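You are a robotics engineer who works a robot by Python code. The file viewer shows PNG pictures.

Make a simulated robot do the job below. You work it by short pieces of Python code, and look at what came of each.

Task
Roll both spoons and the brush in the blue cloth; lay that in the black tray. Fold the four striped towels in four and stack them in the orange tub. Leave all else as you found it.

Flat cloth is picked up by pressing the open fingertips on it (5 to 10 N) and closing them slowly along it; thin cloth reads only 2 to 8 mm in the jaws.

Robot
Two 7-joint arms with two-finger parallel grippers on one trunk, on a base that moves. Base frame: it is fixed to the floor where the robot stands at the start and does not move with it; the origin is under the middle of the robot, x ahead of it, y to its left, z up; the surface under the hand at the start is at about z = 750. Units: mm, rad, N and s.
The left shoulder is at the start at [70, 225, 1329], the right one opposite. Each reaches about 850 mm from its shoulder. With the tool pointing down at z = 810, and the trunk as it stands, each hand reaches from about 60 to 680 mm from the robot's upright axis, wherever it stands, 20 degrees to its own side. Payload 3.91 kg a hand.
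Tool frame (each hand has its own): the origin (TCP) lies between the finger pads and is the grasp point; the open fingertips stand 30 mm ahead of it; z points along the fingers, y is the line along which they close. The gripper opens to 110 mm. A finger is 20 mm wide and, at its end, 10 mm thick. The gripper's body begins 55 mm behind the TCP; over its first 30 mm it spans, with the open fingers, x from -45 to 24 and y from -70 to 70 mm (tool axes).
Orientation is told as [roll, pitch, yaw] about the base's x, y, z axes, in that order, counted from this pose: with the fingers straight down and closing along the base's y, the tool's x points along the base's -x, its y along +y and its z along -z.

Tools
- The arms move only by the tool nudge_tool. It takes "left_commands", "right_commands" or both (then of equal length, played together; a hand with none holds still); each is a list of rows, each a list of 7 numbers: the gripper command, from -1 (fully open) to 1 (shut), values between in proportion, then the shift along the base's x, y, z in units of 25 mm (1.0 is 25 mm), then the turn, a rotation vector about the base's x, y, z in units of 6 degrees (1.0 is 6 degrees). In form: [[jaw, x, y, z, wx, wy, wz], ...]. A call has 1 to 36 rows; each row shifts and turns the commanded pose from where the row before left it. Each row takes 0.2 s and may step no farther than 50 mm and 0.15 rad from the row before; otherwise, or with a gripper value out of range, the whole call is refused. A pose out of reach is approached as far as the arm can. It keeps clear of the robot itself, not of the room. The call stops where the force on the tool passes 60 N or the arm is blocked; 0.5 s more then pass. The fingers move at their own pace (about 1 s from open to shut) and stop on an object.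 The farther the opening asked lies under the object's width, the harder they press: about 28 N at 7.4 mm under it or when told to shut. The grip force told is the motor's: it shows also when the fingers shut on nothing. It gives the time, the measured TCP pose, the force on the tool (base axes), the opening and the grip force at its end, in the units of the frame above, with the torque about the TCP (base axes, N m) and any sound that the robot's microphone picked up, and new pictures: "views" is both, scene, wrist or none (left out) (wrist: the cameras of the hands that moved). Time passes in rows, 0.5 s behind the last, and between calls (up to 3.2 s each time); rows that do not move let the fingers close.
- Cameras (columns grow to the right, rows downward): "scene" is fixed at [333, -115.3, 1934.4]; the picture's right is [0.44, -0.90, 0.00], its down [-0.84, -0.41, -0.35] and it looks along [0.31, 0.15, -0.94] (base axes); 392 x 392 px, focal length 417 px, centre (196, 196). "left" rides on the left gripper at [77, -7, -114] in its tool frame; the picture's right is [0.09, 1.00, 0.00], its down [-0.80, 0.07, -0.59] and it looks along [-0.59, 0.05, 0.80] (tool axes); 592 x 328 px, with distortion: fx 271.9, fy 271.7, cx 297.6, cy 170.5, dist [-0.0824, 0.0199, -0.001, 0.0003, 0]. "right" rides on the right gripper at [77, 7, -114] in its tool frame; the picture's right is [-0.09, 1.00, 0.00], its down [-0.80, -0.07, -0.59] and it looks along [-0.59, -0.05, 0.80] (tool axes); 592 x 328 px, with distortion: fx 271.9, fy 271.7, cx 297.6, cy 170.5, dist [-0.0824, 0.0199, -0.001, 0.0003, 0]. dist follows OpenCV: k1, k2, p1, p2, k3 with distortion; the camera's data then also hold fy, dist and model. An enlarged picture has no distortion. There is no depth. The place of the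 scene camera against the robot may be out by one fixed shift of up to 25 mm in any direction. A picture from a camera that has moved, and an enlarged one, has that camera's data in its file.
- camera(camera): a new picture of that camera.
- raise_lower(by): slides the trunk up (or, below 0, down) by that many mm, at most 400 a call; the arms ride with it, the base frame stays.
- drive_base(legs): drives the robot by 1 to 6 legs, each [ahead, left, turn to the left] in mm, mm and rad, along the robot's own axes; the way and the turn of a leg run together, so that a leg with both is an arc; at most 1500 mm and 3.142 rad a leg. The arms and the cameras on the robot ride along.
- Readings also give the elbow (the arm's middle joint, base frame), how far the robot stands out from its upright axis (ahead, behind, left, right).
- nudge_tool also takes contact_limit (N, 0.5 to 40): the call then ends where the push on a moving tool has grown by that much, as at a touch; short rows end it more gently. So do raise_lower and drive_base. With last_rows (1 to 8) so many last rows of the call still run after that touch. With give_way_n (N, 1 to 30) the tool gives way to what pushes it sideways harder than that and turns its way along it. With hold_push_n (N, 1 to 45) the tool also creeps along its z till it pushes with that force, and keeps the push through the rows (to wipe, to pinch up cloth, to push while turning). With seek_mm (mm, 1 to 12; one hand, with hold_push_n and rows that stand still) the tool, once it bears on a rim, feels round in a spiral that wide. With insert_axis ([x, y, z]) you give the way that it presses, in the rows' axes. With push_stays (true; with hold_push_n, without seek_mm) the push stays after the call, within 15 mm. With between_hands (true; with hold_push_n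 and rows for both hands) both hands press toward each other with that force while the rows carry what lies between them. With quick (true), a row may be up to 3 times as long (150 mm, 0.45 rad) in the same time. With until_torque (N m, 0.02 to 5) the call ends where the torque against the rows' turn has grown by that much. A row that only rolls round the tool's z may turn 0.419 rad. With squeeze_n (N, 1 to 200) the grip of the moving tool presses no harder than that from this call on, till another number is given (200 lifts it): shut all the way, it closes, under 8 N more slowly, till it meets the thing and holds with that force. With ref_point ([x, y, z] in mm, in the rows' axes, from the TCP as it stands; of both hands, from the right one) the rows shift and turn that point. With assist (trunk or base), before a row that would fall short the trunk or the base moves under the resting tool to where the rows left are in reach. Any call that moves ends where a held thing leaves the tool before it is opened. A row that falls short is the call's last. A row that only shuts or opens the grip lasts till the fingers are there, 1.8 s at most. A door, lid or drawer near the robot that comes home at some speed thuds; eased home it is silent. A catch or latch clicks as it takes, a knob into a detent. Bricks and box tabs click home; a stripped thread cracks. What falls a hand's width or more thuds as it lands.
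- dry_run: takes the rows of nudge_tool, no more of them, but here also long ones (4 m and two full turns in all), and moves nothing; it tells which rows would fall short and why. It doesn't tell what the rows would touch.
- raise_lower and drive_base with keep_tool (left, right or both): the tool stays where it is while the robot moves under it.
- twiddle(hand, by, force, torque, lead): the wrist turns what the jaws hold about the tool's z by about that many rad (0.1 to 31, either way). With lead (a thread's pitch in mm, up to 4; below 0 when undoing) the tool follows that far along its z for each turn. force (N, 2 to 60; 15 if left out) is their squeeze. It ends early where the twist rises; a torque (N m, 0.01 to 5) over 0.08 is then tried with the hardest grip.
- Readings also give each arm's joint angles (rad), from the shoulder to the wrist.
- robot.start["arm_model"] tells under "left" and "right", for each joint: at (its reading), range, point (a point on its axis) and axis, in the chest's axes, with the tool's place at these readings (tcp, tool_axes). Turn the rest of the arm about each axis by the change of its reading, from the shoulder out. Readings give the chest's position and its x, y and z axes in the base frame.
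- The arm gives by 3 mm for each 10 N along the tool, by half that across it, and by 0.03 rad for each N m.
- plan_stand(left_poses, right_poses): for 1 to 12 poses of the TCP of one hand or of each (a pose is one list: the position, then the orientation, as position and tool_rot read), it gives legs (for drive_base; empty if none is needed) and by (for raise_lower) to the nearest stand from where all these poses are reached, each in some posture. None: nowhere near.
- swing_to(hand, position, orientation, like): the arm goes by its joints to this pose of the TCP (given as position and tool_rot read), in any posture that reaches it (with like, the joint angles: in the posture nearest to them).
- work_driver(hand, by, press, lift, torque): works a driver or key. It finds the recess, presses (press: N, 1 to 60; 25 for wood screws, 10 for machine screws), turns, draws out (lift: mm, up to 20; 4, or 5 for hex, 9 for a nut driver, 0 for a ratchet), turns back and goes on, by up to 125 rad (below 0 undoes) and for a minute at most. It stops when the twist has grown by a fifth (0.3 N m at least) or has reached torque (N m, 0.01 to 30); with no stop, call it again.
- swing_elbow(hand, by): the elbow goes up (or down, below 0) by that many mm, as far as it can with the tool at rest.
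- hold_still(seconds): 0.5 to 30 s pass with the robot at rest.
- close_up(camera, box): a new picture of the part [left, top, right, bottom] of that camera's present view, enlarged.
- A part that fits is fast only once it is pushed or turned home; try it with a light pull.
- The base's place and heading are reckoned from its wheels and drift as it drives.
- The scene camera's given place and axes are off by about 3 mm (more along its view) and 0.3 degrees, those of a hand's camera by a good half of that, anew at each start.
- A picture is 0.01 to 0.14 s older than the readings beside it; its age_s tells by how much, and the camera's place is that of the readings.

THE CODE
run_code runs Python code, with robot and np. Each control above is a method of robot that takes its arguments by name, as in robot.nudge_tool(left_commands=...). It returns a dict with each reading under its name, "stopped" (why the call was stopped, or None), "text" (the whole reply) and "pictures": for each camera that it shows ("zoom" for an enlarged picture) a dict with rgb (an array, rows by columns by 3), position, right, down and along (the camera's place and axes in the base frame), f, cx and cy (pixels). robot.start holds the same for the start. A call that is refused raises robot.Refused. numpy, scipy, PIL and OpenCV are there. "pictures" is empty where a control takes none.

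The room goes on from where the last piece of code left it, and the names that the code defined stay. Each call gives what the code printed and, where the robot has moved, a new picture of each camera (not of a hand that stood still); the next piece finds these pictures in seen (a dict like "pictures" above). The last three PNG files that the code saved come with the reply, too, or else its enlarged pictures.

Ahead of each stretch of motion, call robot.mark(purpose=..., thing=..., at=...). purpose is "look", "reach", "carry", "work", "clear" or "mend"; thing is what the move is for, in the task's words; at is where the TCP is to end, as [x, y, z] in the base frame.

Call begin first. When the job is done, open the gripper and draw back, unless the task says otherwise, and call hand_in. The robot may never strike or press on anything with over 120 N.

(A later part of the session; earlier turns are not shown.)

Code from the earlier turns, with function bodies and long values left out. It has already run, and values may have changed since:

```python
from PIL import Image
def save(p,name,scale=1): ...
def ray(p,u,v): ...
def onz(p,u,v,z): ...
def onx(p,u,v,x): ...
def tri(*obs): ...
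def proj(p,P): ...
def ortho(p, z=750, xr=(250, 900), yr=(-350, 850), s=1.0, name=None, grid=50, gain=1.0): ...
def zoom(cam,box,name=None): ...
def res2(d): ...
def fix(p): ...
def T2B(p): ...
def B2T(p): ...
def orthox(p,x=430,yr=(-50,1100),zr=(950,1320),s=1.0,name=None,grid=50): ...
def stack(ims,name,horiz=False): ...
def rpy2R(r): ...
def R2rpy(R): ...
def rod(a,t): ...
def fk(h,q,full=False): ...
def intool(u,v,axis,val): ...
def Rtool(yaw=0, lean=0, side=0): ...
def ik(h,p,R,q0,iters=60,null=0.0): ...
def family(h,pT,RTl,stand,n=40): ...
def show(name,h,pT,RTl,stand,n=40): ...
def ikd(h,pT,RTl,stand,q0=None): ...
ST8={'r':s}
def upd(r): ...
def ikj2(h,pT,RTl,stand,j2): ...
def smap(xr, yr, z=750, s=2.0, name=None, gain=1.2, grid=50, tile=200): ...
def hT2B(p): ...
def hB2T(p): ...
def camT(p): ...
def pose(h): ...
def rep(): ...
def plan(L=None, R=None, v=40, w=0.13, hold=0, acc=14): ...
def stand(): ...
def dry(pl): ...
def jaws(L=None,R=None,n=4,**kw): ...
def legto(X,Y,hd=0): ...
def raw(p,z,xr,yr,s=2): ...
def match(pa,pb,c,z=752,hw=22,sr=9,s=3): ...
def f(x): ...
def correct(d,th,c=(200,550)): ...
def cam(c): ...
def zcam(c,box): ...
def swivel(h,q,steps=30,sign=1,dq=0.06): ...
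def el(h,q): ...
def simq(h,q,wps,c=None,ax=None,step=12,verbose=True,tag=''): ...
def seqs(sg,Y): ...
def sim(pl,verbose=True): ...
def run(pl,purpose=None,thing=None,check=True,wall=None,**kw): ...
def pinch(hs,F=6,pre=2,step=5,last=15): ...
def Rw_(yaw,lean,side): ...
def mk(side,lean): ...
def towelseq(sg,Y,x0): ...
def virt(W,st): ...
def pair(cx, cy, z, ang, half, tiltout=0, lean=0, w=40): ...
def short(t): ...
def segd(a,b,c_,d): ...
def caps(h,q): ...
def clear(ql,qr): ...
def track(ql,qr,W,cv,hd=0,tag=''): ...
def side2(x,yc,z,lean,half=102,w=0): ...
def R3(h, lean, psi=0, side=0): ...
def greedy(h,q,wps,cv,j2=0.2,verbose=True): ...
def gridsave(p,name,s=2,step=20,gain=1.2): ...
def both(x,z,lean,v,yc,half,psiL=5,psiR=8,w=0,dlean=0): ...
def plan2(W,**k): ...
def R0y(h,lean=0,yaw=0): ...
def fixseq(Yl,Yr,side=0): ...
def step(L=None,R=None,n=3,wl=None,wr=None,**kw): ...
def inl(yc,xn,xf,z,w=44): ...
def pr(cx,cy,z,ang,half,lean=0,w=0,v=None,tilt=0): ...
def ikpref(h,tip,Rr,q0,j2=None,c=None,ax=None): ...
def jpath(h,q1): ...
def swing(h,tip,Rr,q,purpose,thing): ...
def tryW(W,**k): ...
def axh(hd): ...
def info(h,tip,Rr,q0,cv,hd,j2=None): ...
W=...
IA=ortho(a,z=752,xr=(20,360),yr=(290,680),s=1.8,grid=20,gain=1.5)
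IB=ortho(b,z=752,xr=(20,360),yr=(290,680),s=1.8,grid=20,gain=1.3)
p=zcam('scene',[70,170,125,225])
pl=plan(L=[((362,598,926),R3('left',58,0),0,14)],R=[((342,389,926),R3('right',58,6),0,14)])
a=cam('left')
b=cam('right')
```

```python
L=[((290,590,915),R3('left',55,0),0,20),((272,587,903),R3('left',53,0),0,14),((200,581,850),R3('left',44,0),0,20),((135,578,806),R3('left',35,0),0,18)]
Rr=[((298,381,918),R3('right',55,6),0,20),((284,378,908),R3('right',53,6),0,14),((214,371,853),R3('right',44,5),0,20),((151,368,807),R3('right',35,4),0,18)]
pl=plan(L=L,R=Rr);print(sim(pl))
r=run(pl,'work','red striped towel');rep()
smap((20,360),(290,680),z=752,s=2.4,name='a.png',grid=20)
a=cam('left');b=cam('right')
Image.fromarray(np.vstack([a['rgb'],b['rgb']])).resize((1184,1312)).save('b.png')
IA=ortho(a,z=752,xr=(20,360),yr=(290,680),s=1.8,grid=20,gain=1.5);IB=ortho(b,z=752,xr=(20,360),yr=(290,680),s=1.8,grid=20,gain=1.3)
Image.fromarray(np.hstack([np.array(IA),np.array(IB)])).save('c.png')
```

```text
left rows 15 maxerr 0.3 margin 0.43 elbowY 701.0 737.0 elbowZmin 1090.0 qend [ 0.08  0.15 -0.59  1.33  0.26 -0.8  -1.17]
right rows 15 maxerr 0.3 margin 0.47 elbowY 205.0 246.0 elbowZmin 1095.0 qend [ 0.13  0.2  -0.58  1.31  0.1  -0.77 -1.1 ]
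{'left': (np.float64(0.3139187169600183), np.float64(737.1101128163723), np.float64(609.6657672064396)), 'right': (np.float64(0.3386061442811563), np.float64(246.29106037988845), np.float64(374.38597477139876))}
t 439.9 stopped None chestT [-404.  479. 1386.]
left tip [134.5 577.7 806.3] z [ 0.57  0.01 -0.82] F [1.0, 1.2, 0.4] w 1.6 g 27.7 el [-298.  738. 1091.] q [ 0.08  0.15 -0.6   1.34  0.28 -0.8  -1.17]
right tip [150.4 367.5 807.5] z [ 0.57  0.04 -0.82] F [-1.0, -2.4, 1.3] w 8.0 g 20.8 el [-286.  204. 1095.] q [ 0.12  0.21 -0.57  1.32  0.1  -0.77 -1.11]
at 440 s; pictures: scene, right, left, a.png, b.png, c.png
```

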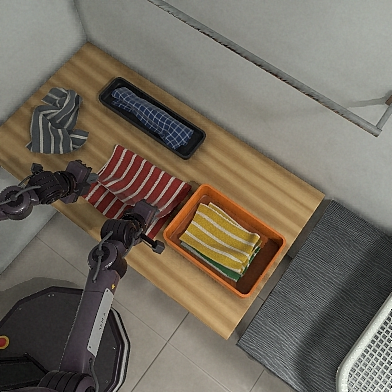

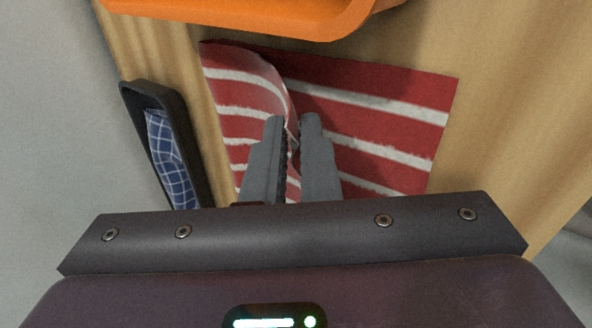

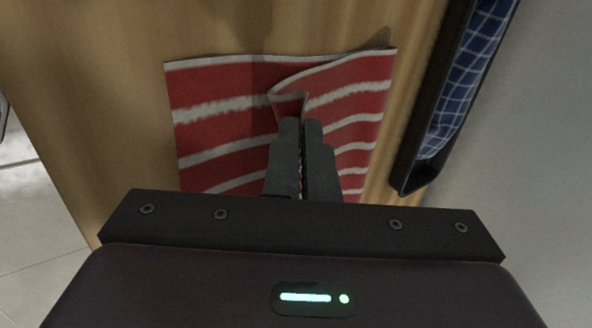

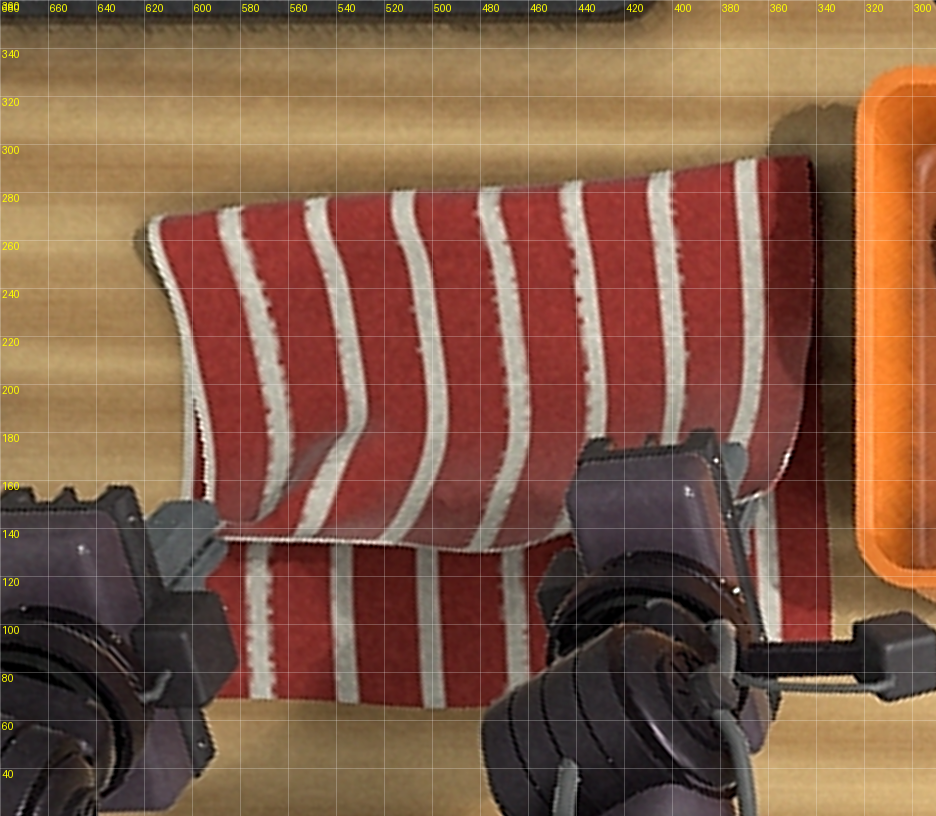

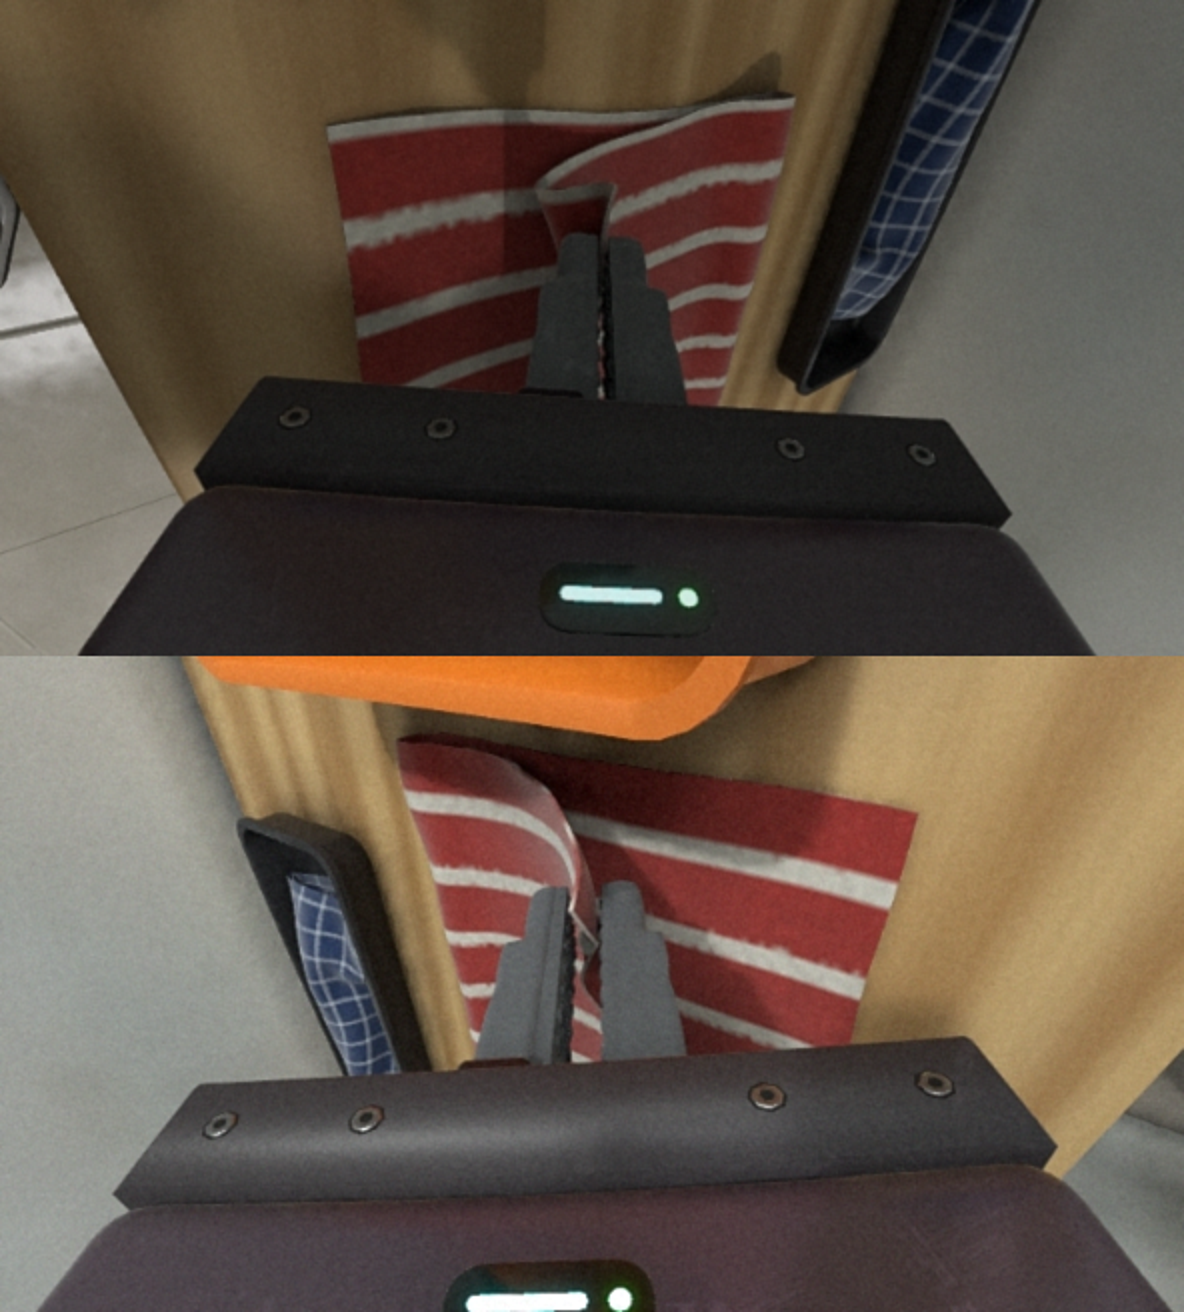

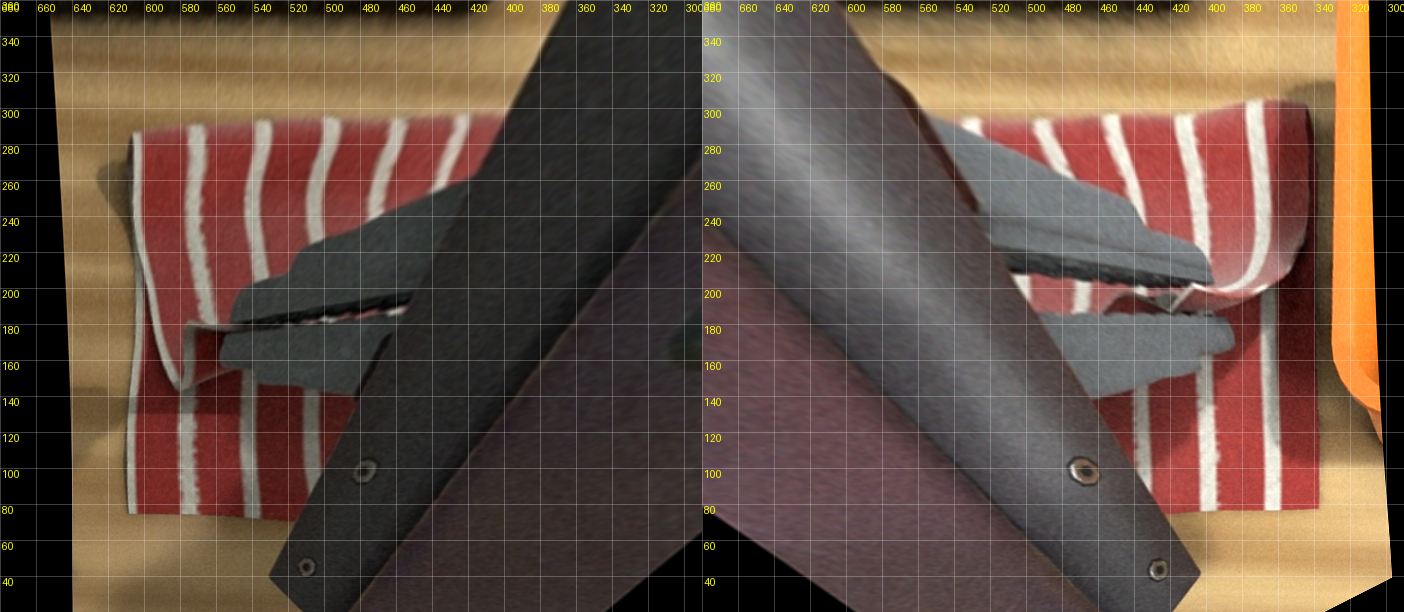

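```python
L=[((112,580,792),R3('left',33,-6),0,10),((97,581,774),R3('left',30,-8),0,8)]
Rr=[((120,366,802),R3('right',33,4),0,10),((99,366,776),R3('right',30,4),0,8)]
pl=plan(L=L,R=Rr);print(sim(pl))
r=run(pl,'work','red striped towel');rep()
def look3(xr=(20,360),yr=(290,680),z=752):
    smap(xr,yr,z=z,s=2.4,name='a.png',grid=20)
    a=cam('left');b=cam('right')
    Image.fromarray(np.vstack([a['rgb'],b['rgb']])).resize((1184,1312)).save('b.png')
    IA=ortho(a,z=z,xr=xr,yr=yr,s=1.8,grid=20,gain=1.5);IB=ortho(b,z=z,xr=xr,yr=yr,s=1.8,grid=20,gain=1.3)
    Image.fromarray(np.hstack([np.array(IA),np.array(IB)])).save('c.png')
look3()
```

```text
left rows 8 maxerr 0.1 margin 0.5 elbowY 723.0 736.0 elbowZmin 1088.0 qend [ 0.05  0.1  -0.62  1.28  0.37 -0.84 -1.13]
right rows 8 maxerr 0.1 margin 0.6 elbowY 198.0 206.0 elbowZmin 1092.0 qend [ 0.04  0.21 -0.58  1.34  0.09 -0.8  -1.1 ]
{'left': (np.float64(0.12985358419540552), np.float64(736.0466151461353), np.float64(596.874195840228)), 'right': (np.float64(0.12911582520335155), np.float64(205.63389606546696), np.float64(360.2548140591866))}
t 442.2 stopped None chestT [-404.  479. 1386.]
left tip [ 97.3 581.  773.9] z [ 0.5   0.06 -0.87] F [0.0, 1.8, -0.5] w 1.6 g 27.5 el [-310.  727. 1088.] q [ 0.04  0.11 -0.62  1.3   0.37 -0.84 -1.12]
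right tip [ 99.6 366.  776.2] z [ 0.5   0.03 -0.87] F [-1.8, -1.3, 0.7] w 7.6 g 20.5 el [-310.  199. 1092.] q [ 0.04  0.22 -0.6   1.35  0.11 -0.81 -1.09]
at 442 s; pictures: scene, right, left, a.png, b.png, c.png
```

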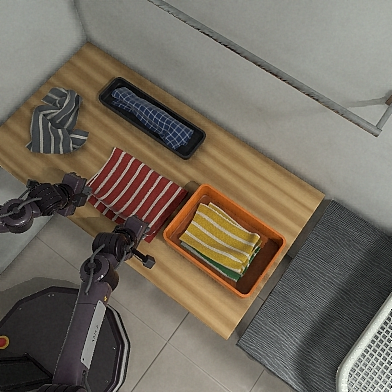

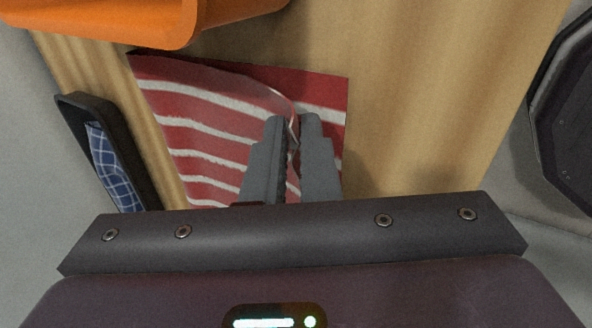

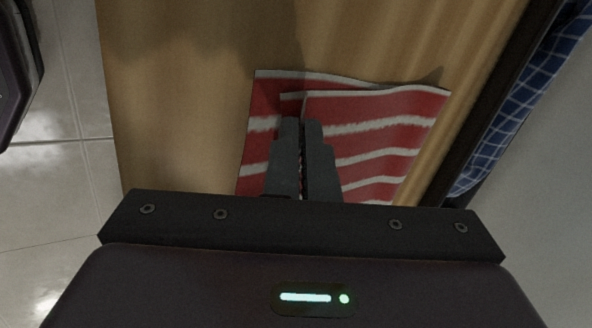

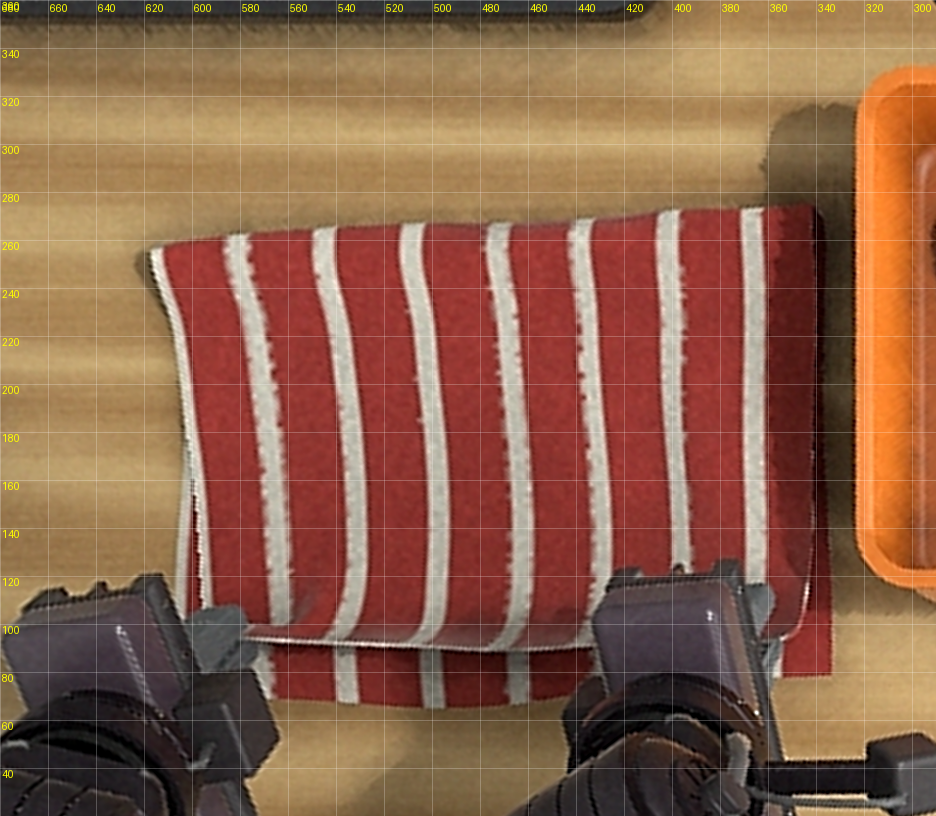

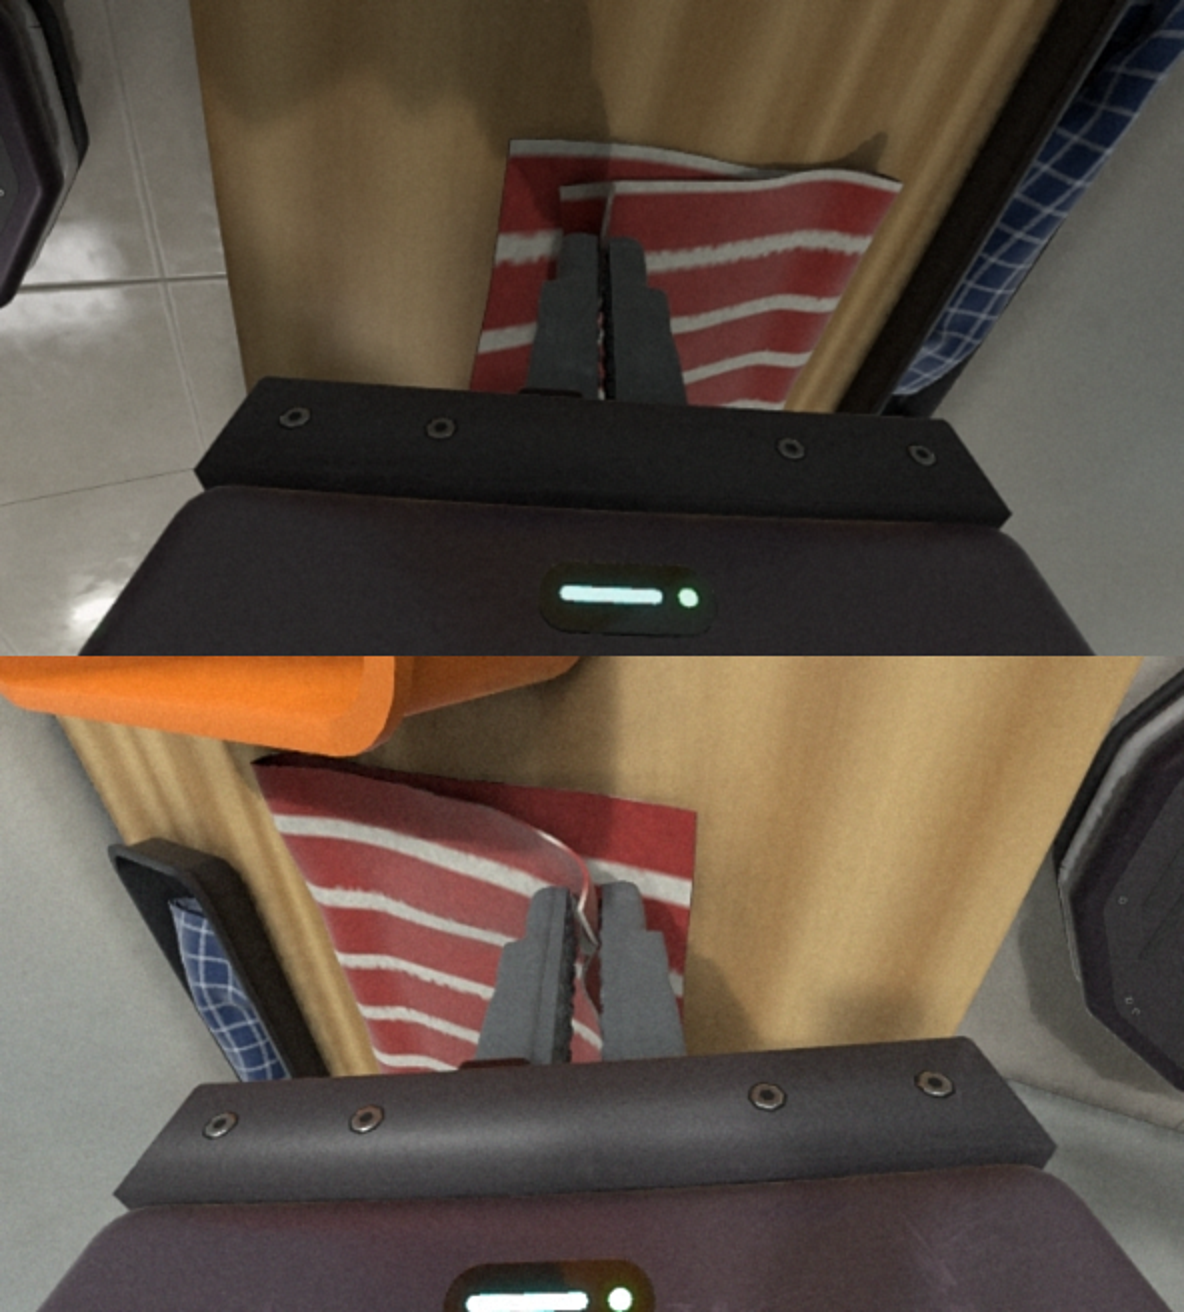

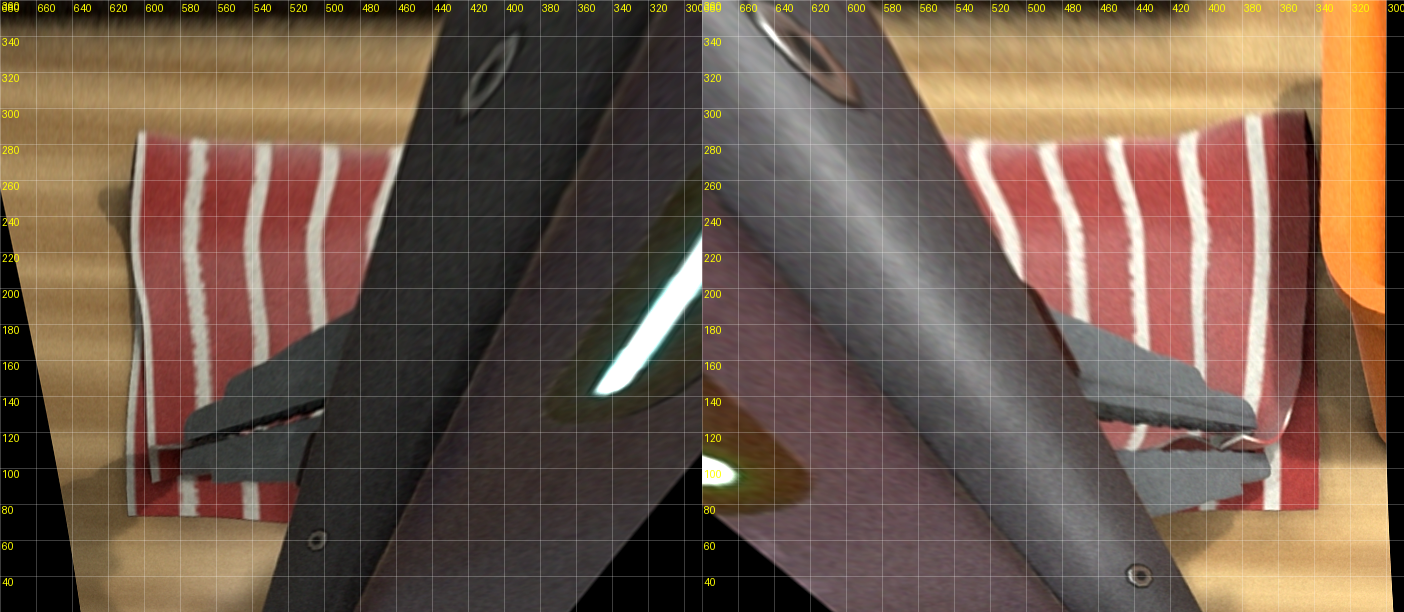

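```python
pl=plan(L=[((94,585,768),R3('left',30,-6),0,6)],R=[((97,366,768),R3('right',30,4),0,6)])
r=run(pl,'work','red striped towel')
robot.mark(purpose='clear',thing='red striped towel',at=hT2B([50,584,860]).round().tolist())
jaws(30,30,n=4);rep()
w=[ST8['r'][h+'_gripper_width'] for h in('left','right')]
if min(w)>26:
    pl=plan(L=[((79,585,781),None,34,8),((55,585,835),R3('left',24,-6),44,25)],R=[((81,366,780),None,34,8),((60,366,835),R3('right',24,4),44,25)])
    r=run(pl,'clear','red striped towel');rep()
look3()
```

```text
t 444.4 stopped None chestT [-404.  479. 1386.]
left tip [ 93.8 584.8 768.2] z [ 0.49  0.06 -0.87] F [0.4, 1.0, -0.6] w 29.6 g 0.0 el [-312.  730. 1088.] q [ 0.03  0.12 -0.61  1.29  0.34 -0.83 -1.13]
right tip [ 96.6 365.7 767.6] z [ 0.5   0.04 -0.87] F [-0.1, -0.5, 1.2] w 29.6 g 0.0 el [-311.  200. 1092.] q [ 0.04  0.22 -0.59  1.33  0.09 -0.78 -1.08]
t 446.2 stopped None chestT [-404.  479. 1387.]
left tip [ 54.7 585.5 835.1] z [ 0.4   0.04 -0.91] F [1.1, 1.2, -1.1] w 42.8 g 0.0 el [-343.  750. 1090.] q [-0.08  0.19 -0.59  1.64  0.37 -1.12 -1.2 ]
right tip [ 60.  366.1 835.5] z [ 0.41  0.03 -0.91] F [-1.4, -1.9, 0.5] w 42.8 g 0.0 el [-344.  187. 1094.] q [-0.08  0.26 -0.52  1.66  0.05 -1.09 -1.1 ]
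at 446 s; pictures: scene, right, left, a.png, b.png, c.png
```

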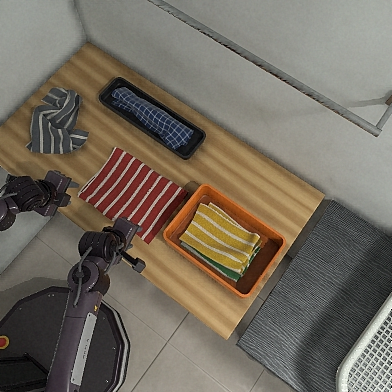

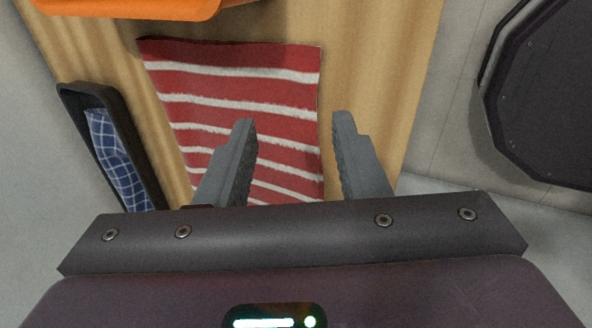

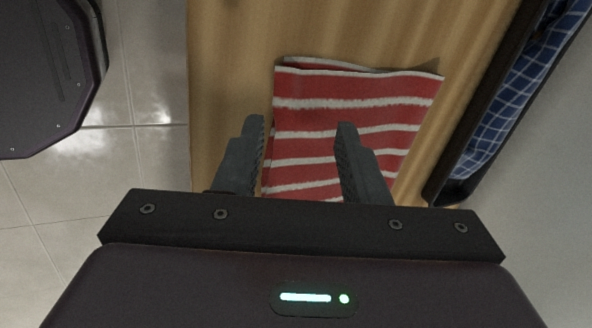

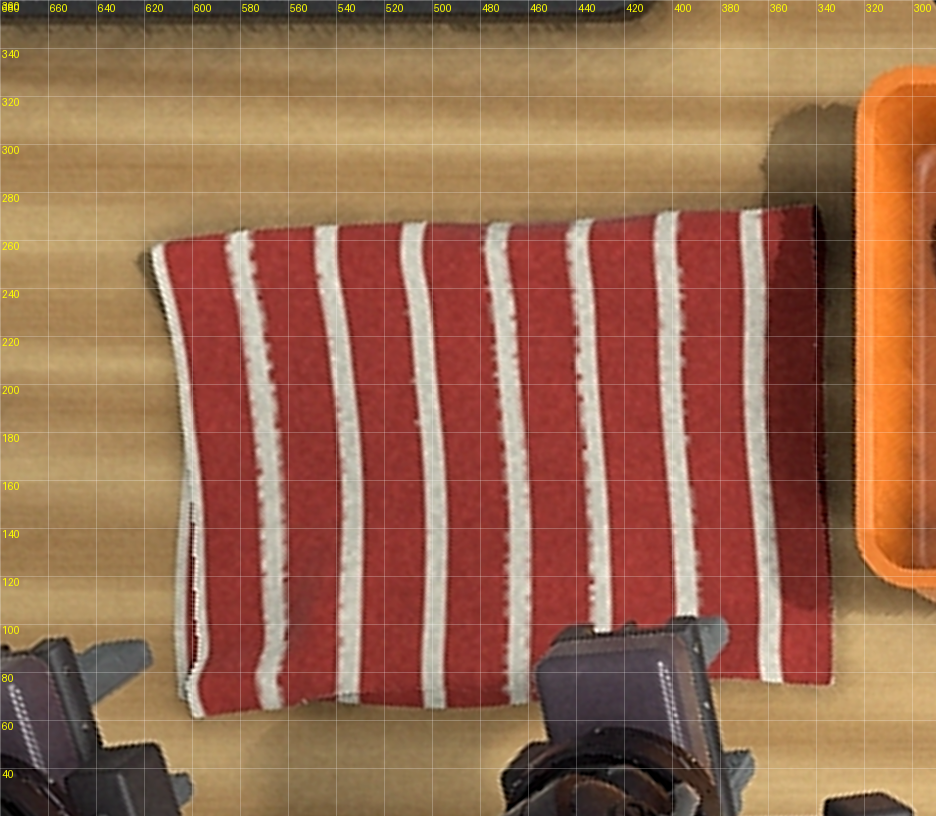

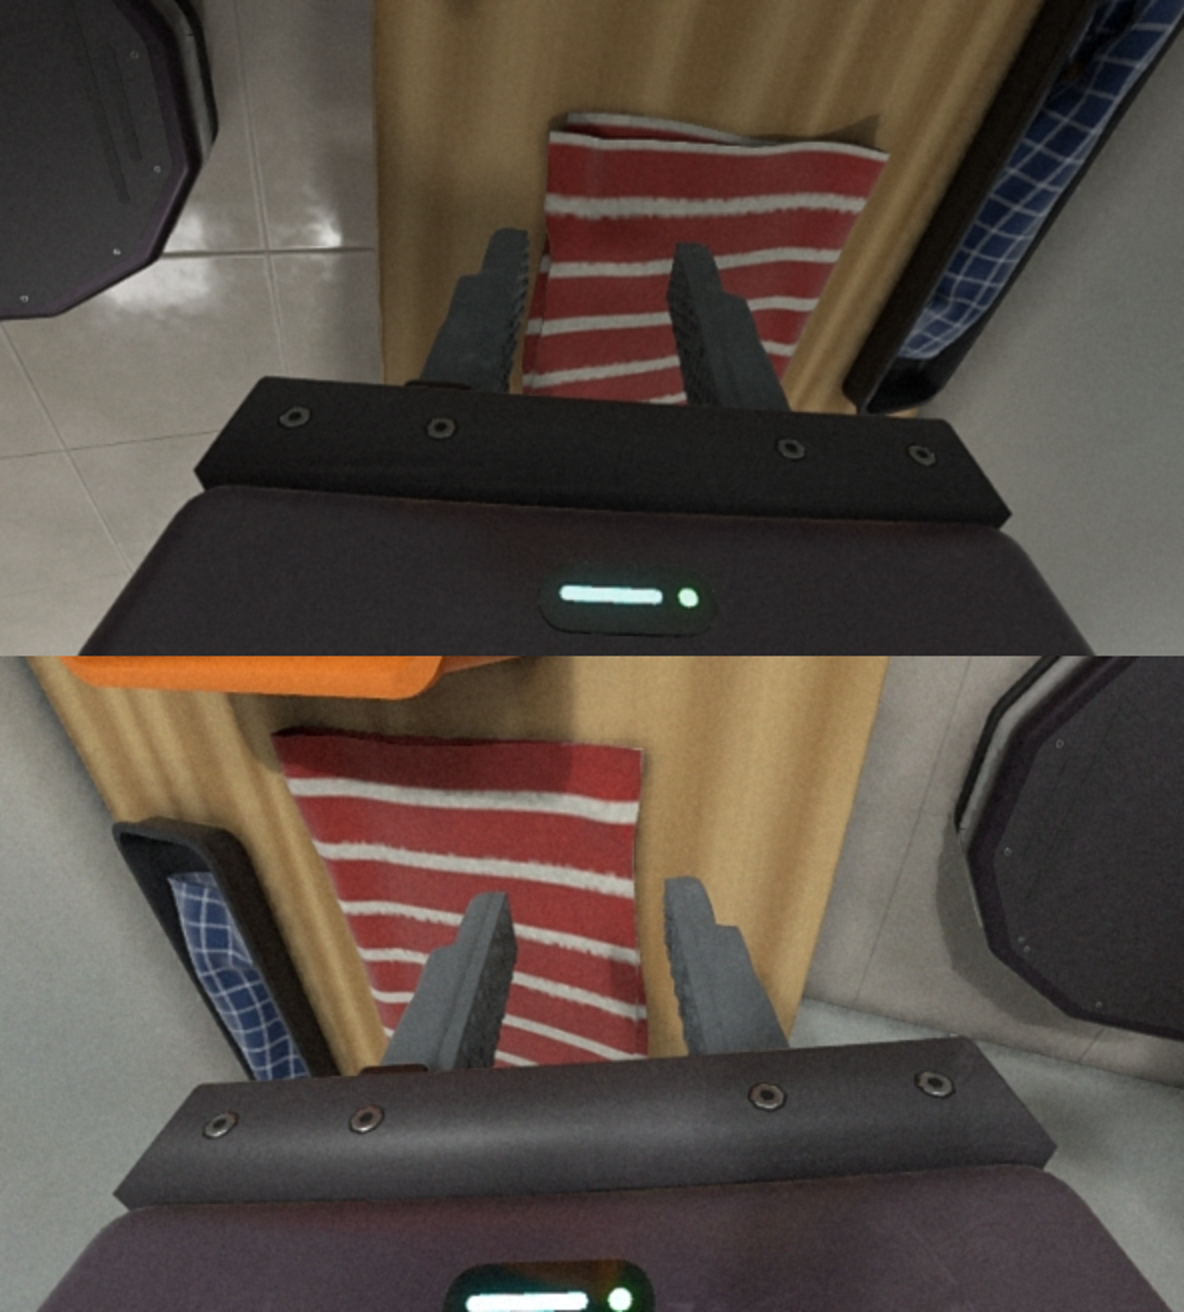

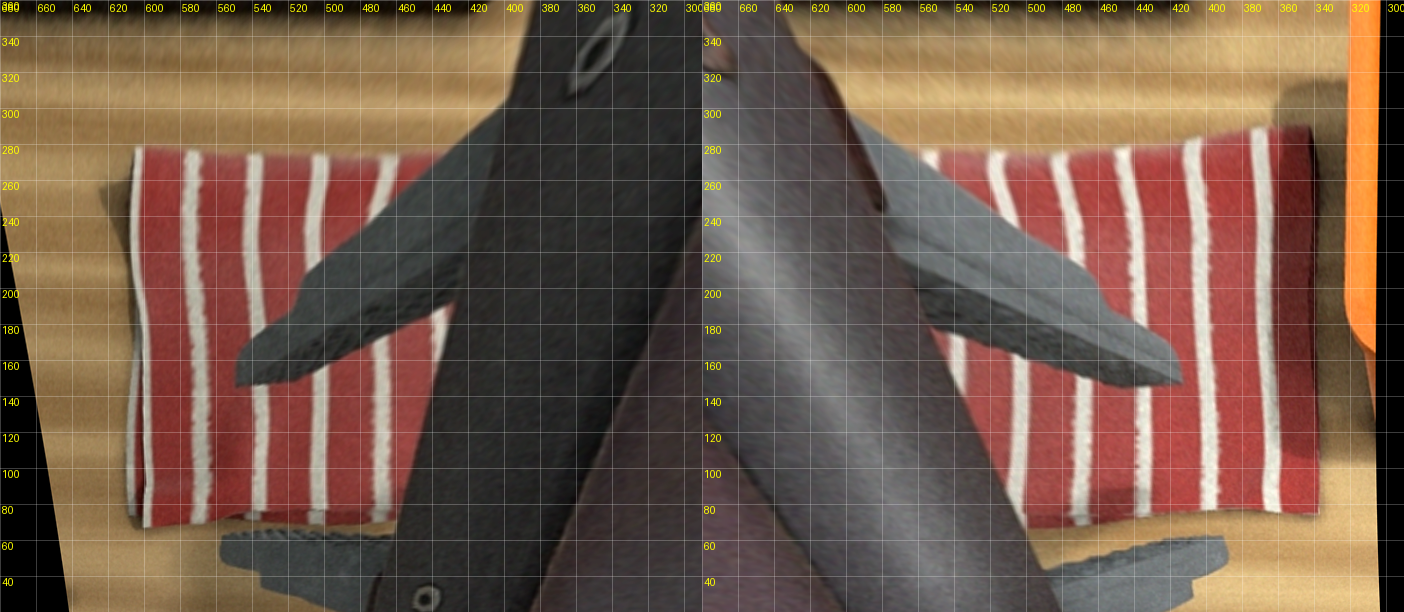

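```python
c,ax=stand();dx=c[0]+169;dy=c[1]-461
L=[((-40,560,845),Rtool(-50,10),52),((92+dx,471+dy,815),Rtool(0,0),54)]
Rr=[((45,405,850),Rtool(130,10),52),((257+dx,473+dy,815),Rtool(180,0),54)]
pl=plan(L=L,R=Rr);print(sim(pl))
r=run(pl,'reach','red striped towel')
leg=legto(-172,461);print(leg)
robot.mark(purpose='reach',thing='red striped towel',at=hT2B([257,473,845]).round().tolist())
r=upd(robot.drive_base(legs=[leg]));rep()
a=cam('left');b=cam('right')
IA=ortho(a,z=754,xr=(20,340),yr=(300,660),s=2,grid=20,gain=1.4);IB=ortho(b,z=754,xr=(20,340),yr=(300,660),s=2,grid=20,gain=1.4)
Image.fromarray(np.hstack([np.array(IA),np.array(IB)])).save('a.png')
z=zcam('left',[210,40,390,140]);Image.fromarray(np.clip(z['rgb']*1.6,0,255).astype(np.uint8)).resize((1184,656)).save('b.png')
```

```text
left rows 15 maxerr 0.4 margin 0.24 elbowY 674.0 748.0 elbowZmin 1089.0 qend [-0.24 -0.05 -0.84  1.62  1.22 -1.34 -0.4 ]
right rows 15 maxerr 0.2 margin 0.36 elbowY 189.0 278.0 elbowZmin 1090.0 qend [ 0.28 -0.04 -0.57  1.18 -0.74 -1.4  -1.86]
{'left': (np.float64(0.4188884192716146), np.float64(748.1976516888988), np.float64(593.6713425062765)), 'right': (np.float64(0.1511704928205599), np.float64(277.6358793880719), np.float64(491.18036299876))}
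[232.5360409885585, -17.9977007431946, -0.0012408884673819343]
t 451.5 stopped None chestT [-161.  462. 1387.]
left tip [ 96.1 472.6 814.6] z [-0.  0. -1.] F [-0.9, -0.5, 0.0] w 52.8 g 0.0 el [-159.  660. 1094.] q [-0.24 -0.04 -0.86  1.63  1.24 -1.34 -0.39]
right tip [261.6 474.6 814.4] z [-0. -0. -1.] F [0.1, -0.2, 1.1] w 52.8 g 0.0 el [  -6.  260. 1102.] q [ 0.26 -0.04 -0.57  1.21 -0.71 -1.42 -1.87]
at 452 s; pictures: scene, right, left, a.png, b.png
```

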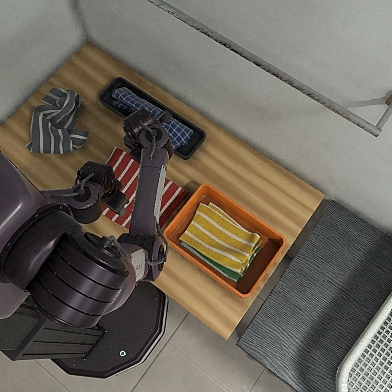

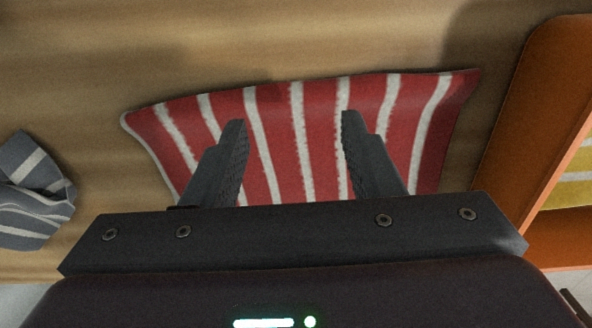

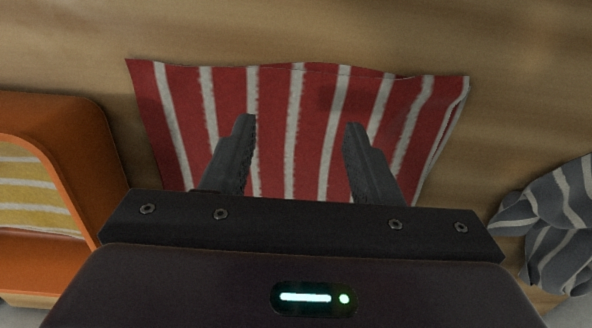

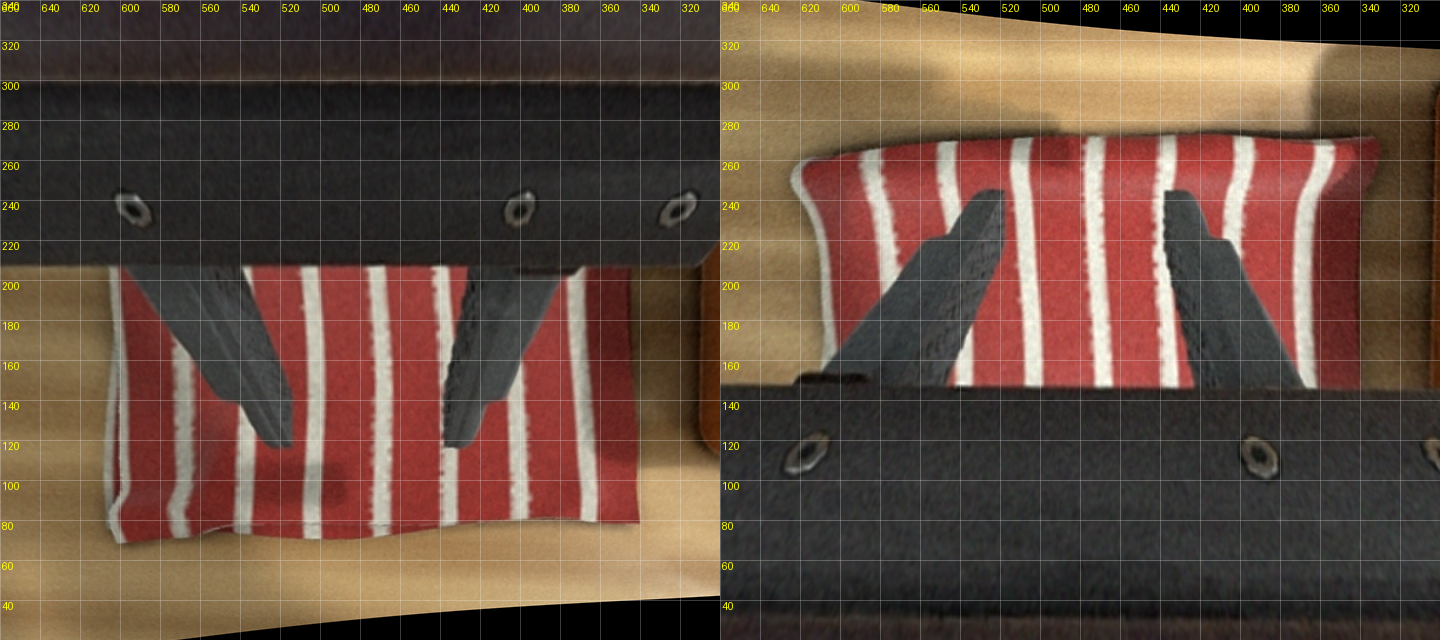

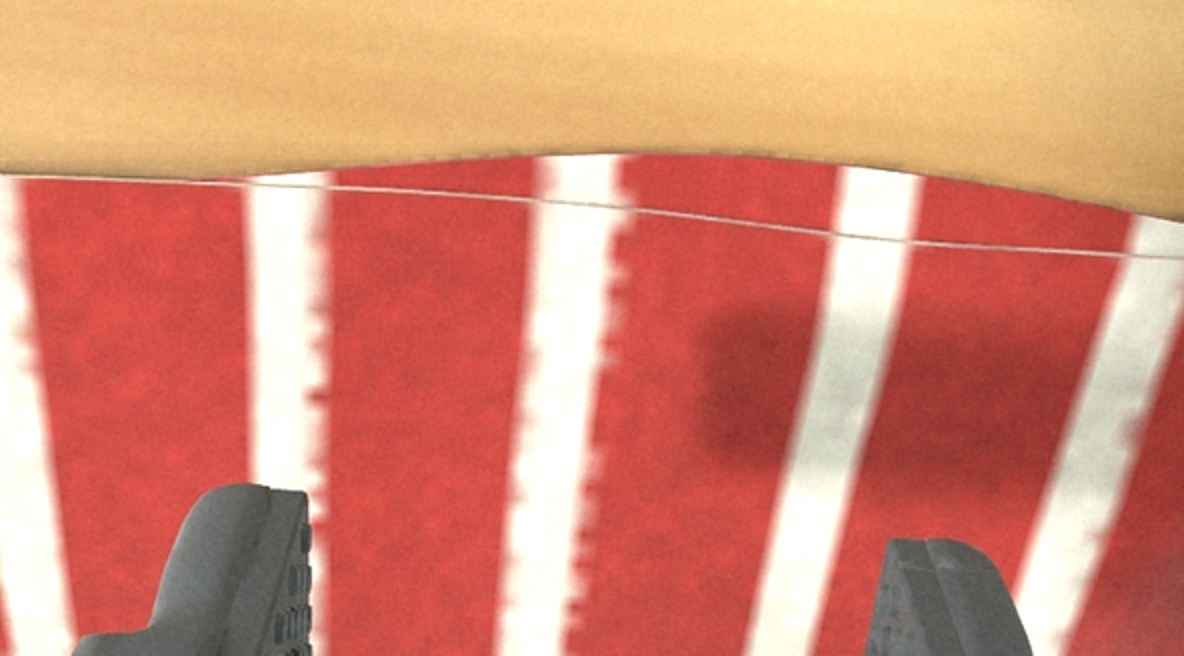

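```python
pl=plan(L=[((93,473,775),Rtool(0,0),54,20),((93,473,757),Rtool(0,0),54,8)],R=[((256,476,778),Rtool(180,0),50,20),((256,476,757),Rtool(180,0),48,8)])
r=run(pl,'reach','red striped towel')
r=pinch(['left','right'],F=9,step=4,last=13);rep()
a=cam('left');b=cam('right')
Image.fromarray(np.vstack([a['rgb'],b['rgb']])).resize((1184,1312)).save('b.png')
z=zcam('left',[220,65,380,160]);Image.fromarray(np.clip(z['rgb']*1.6,0,255).astype(np.uint8)).resize((1184,656)).save('a.png')
```

```text
t 464.0 stopped None chestT [-169.  462. 1387.]
left tip [ 93.7 471.9 753. ] z [ 0.01 -0.01 -1.  ] F [-1.2, -0.5, 7.8] w 10.8 g 25.0 el [-181.  638. 1102.] q [-0.33 -0.13 -0.64  1.47  0.79 -1.15 -0.15]
right tip [255.3 476.4 752. ] z [ 0. -0. -1.] F [-1.8, -0.4, 8.7] w 6.8 g 8.9 el [  18.  259. 1111.] q [ 0.35 -0.03 -0.73  0.95 -0.58 -1.18 -1.89]
at 464 s; pictures: scene, right, left, b.png, a.png
```

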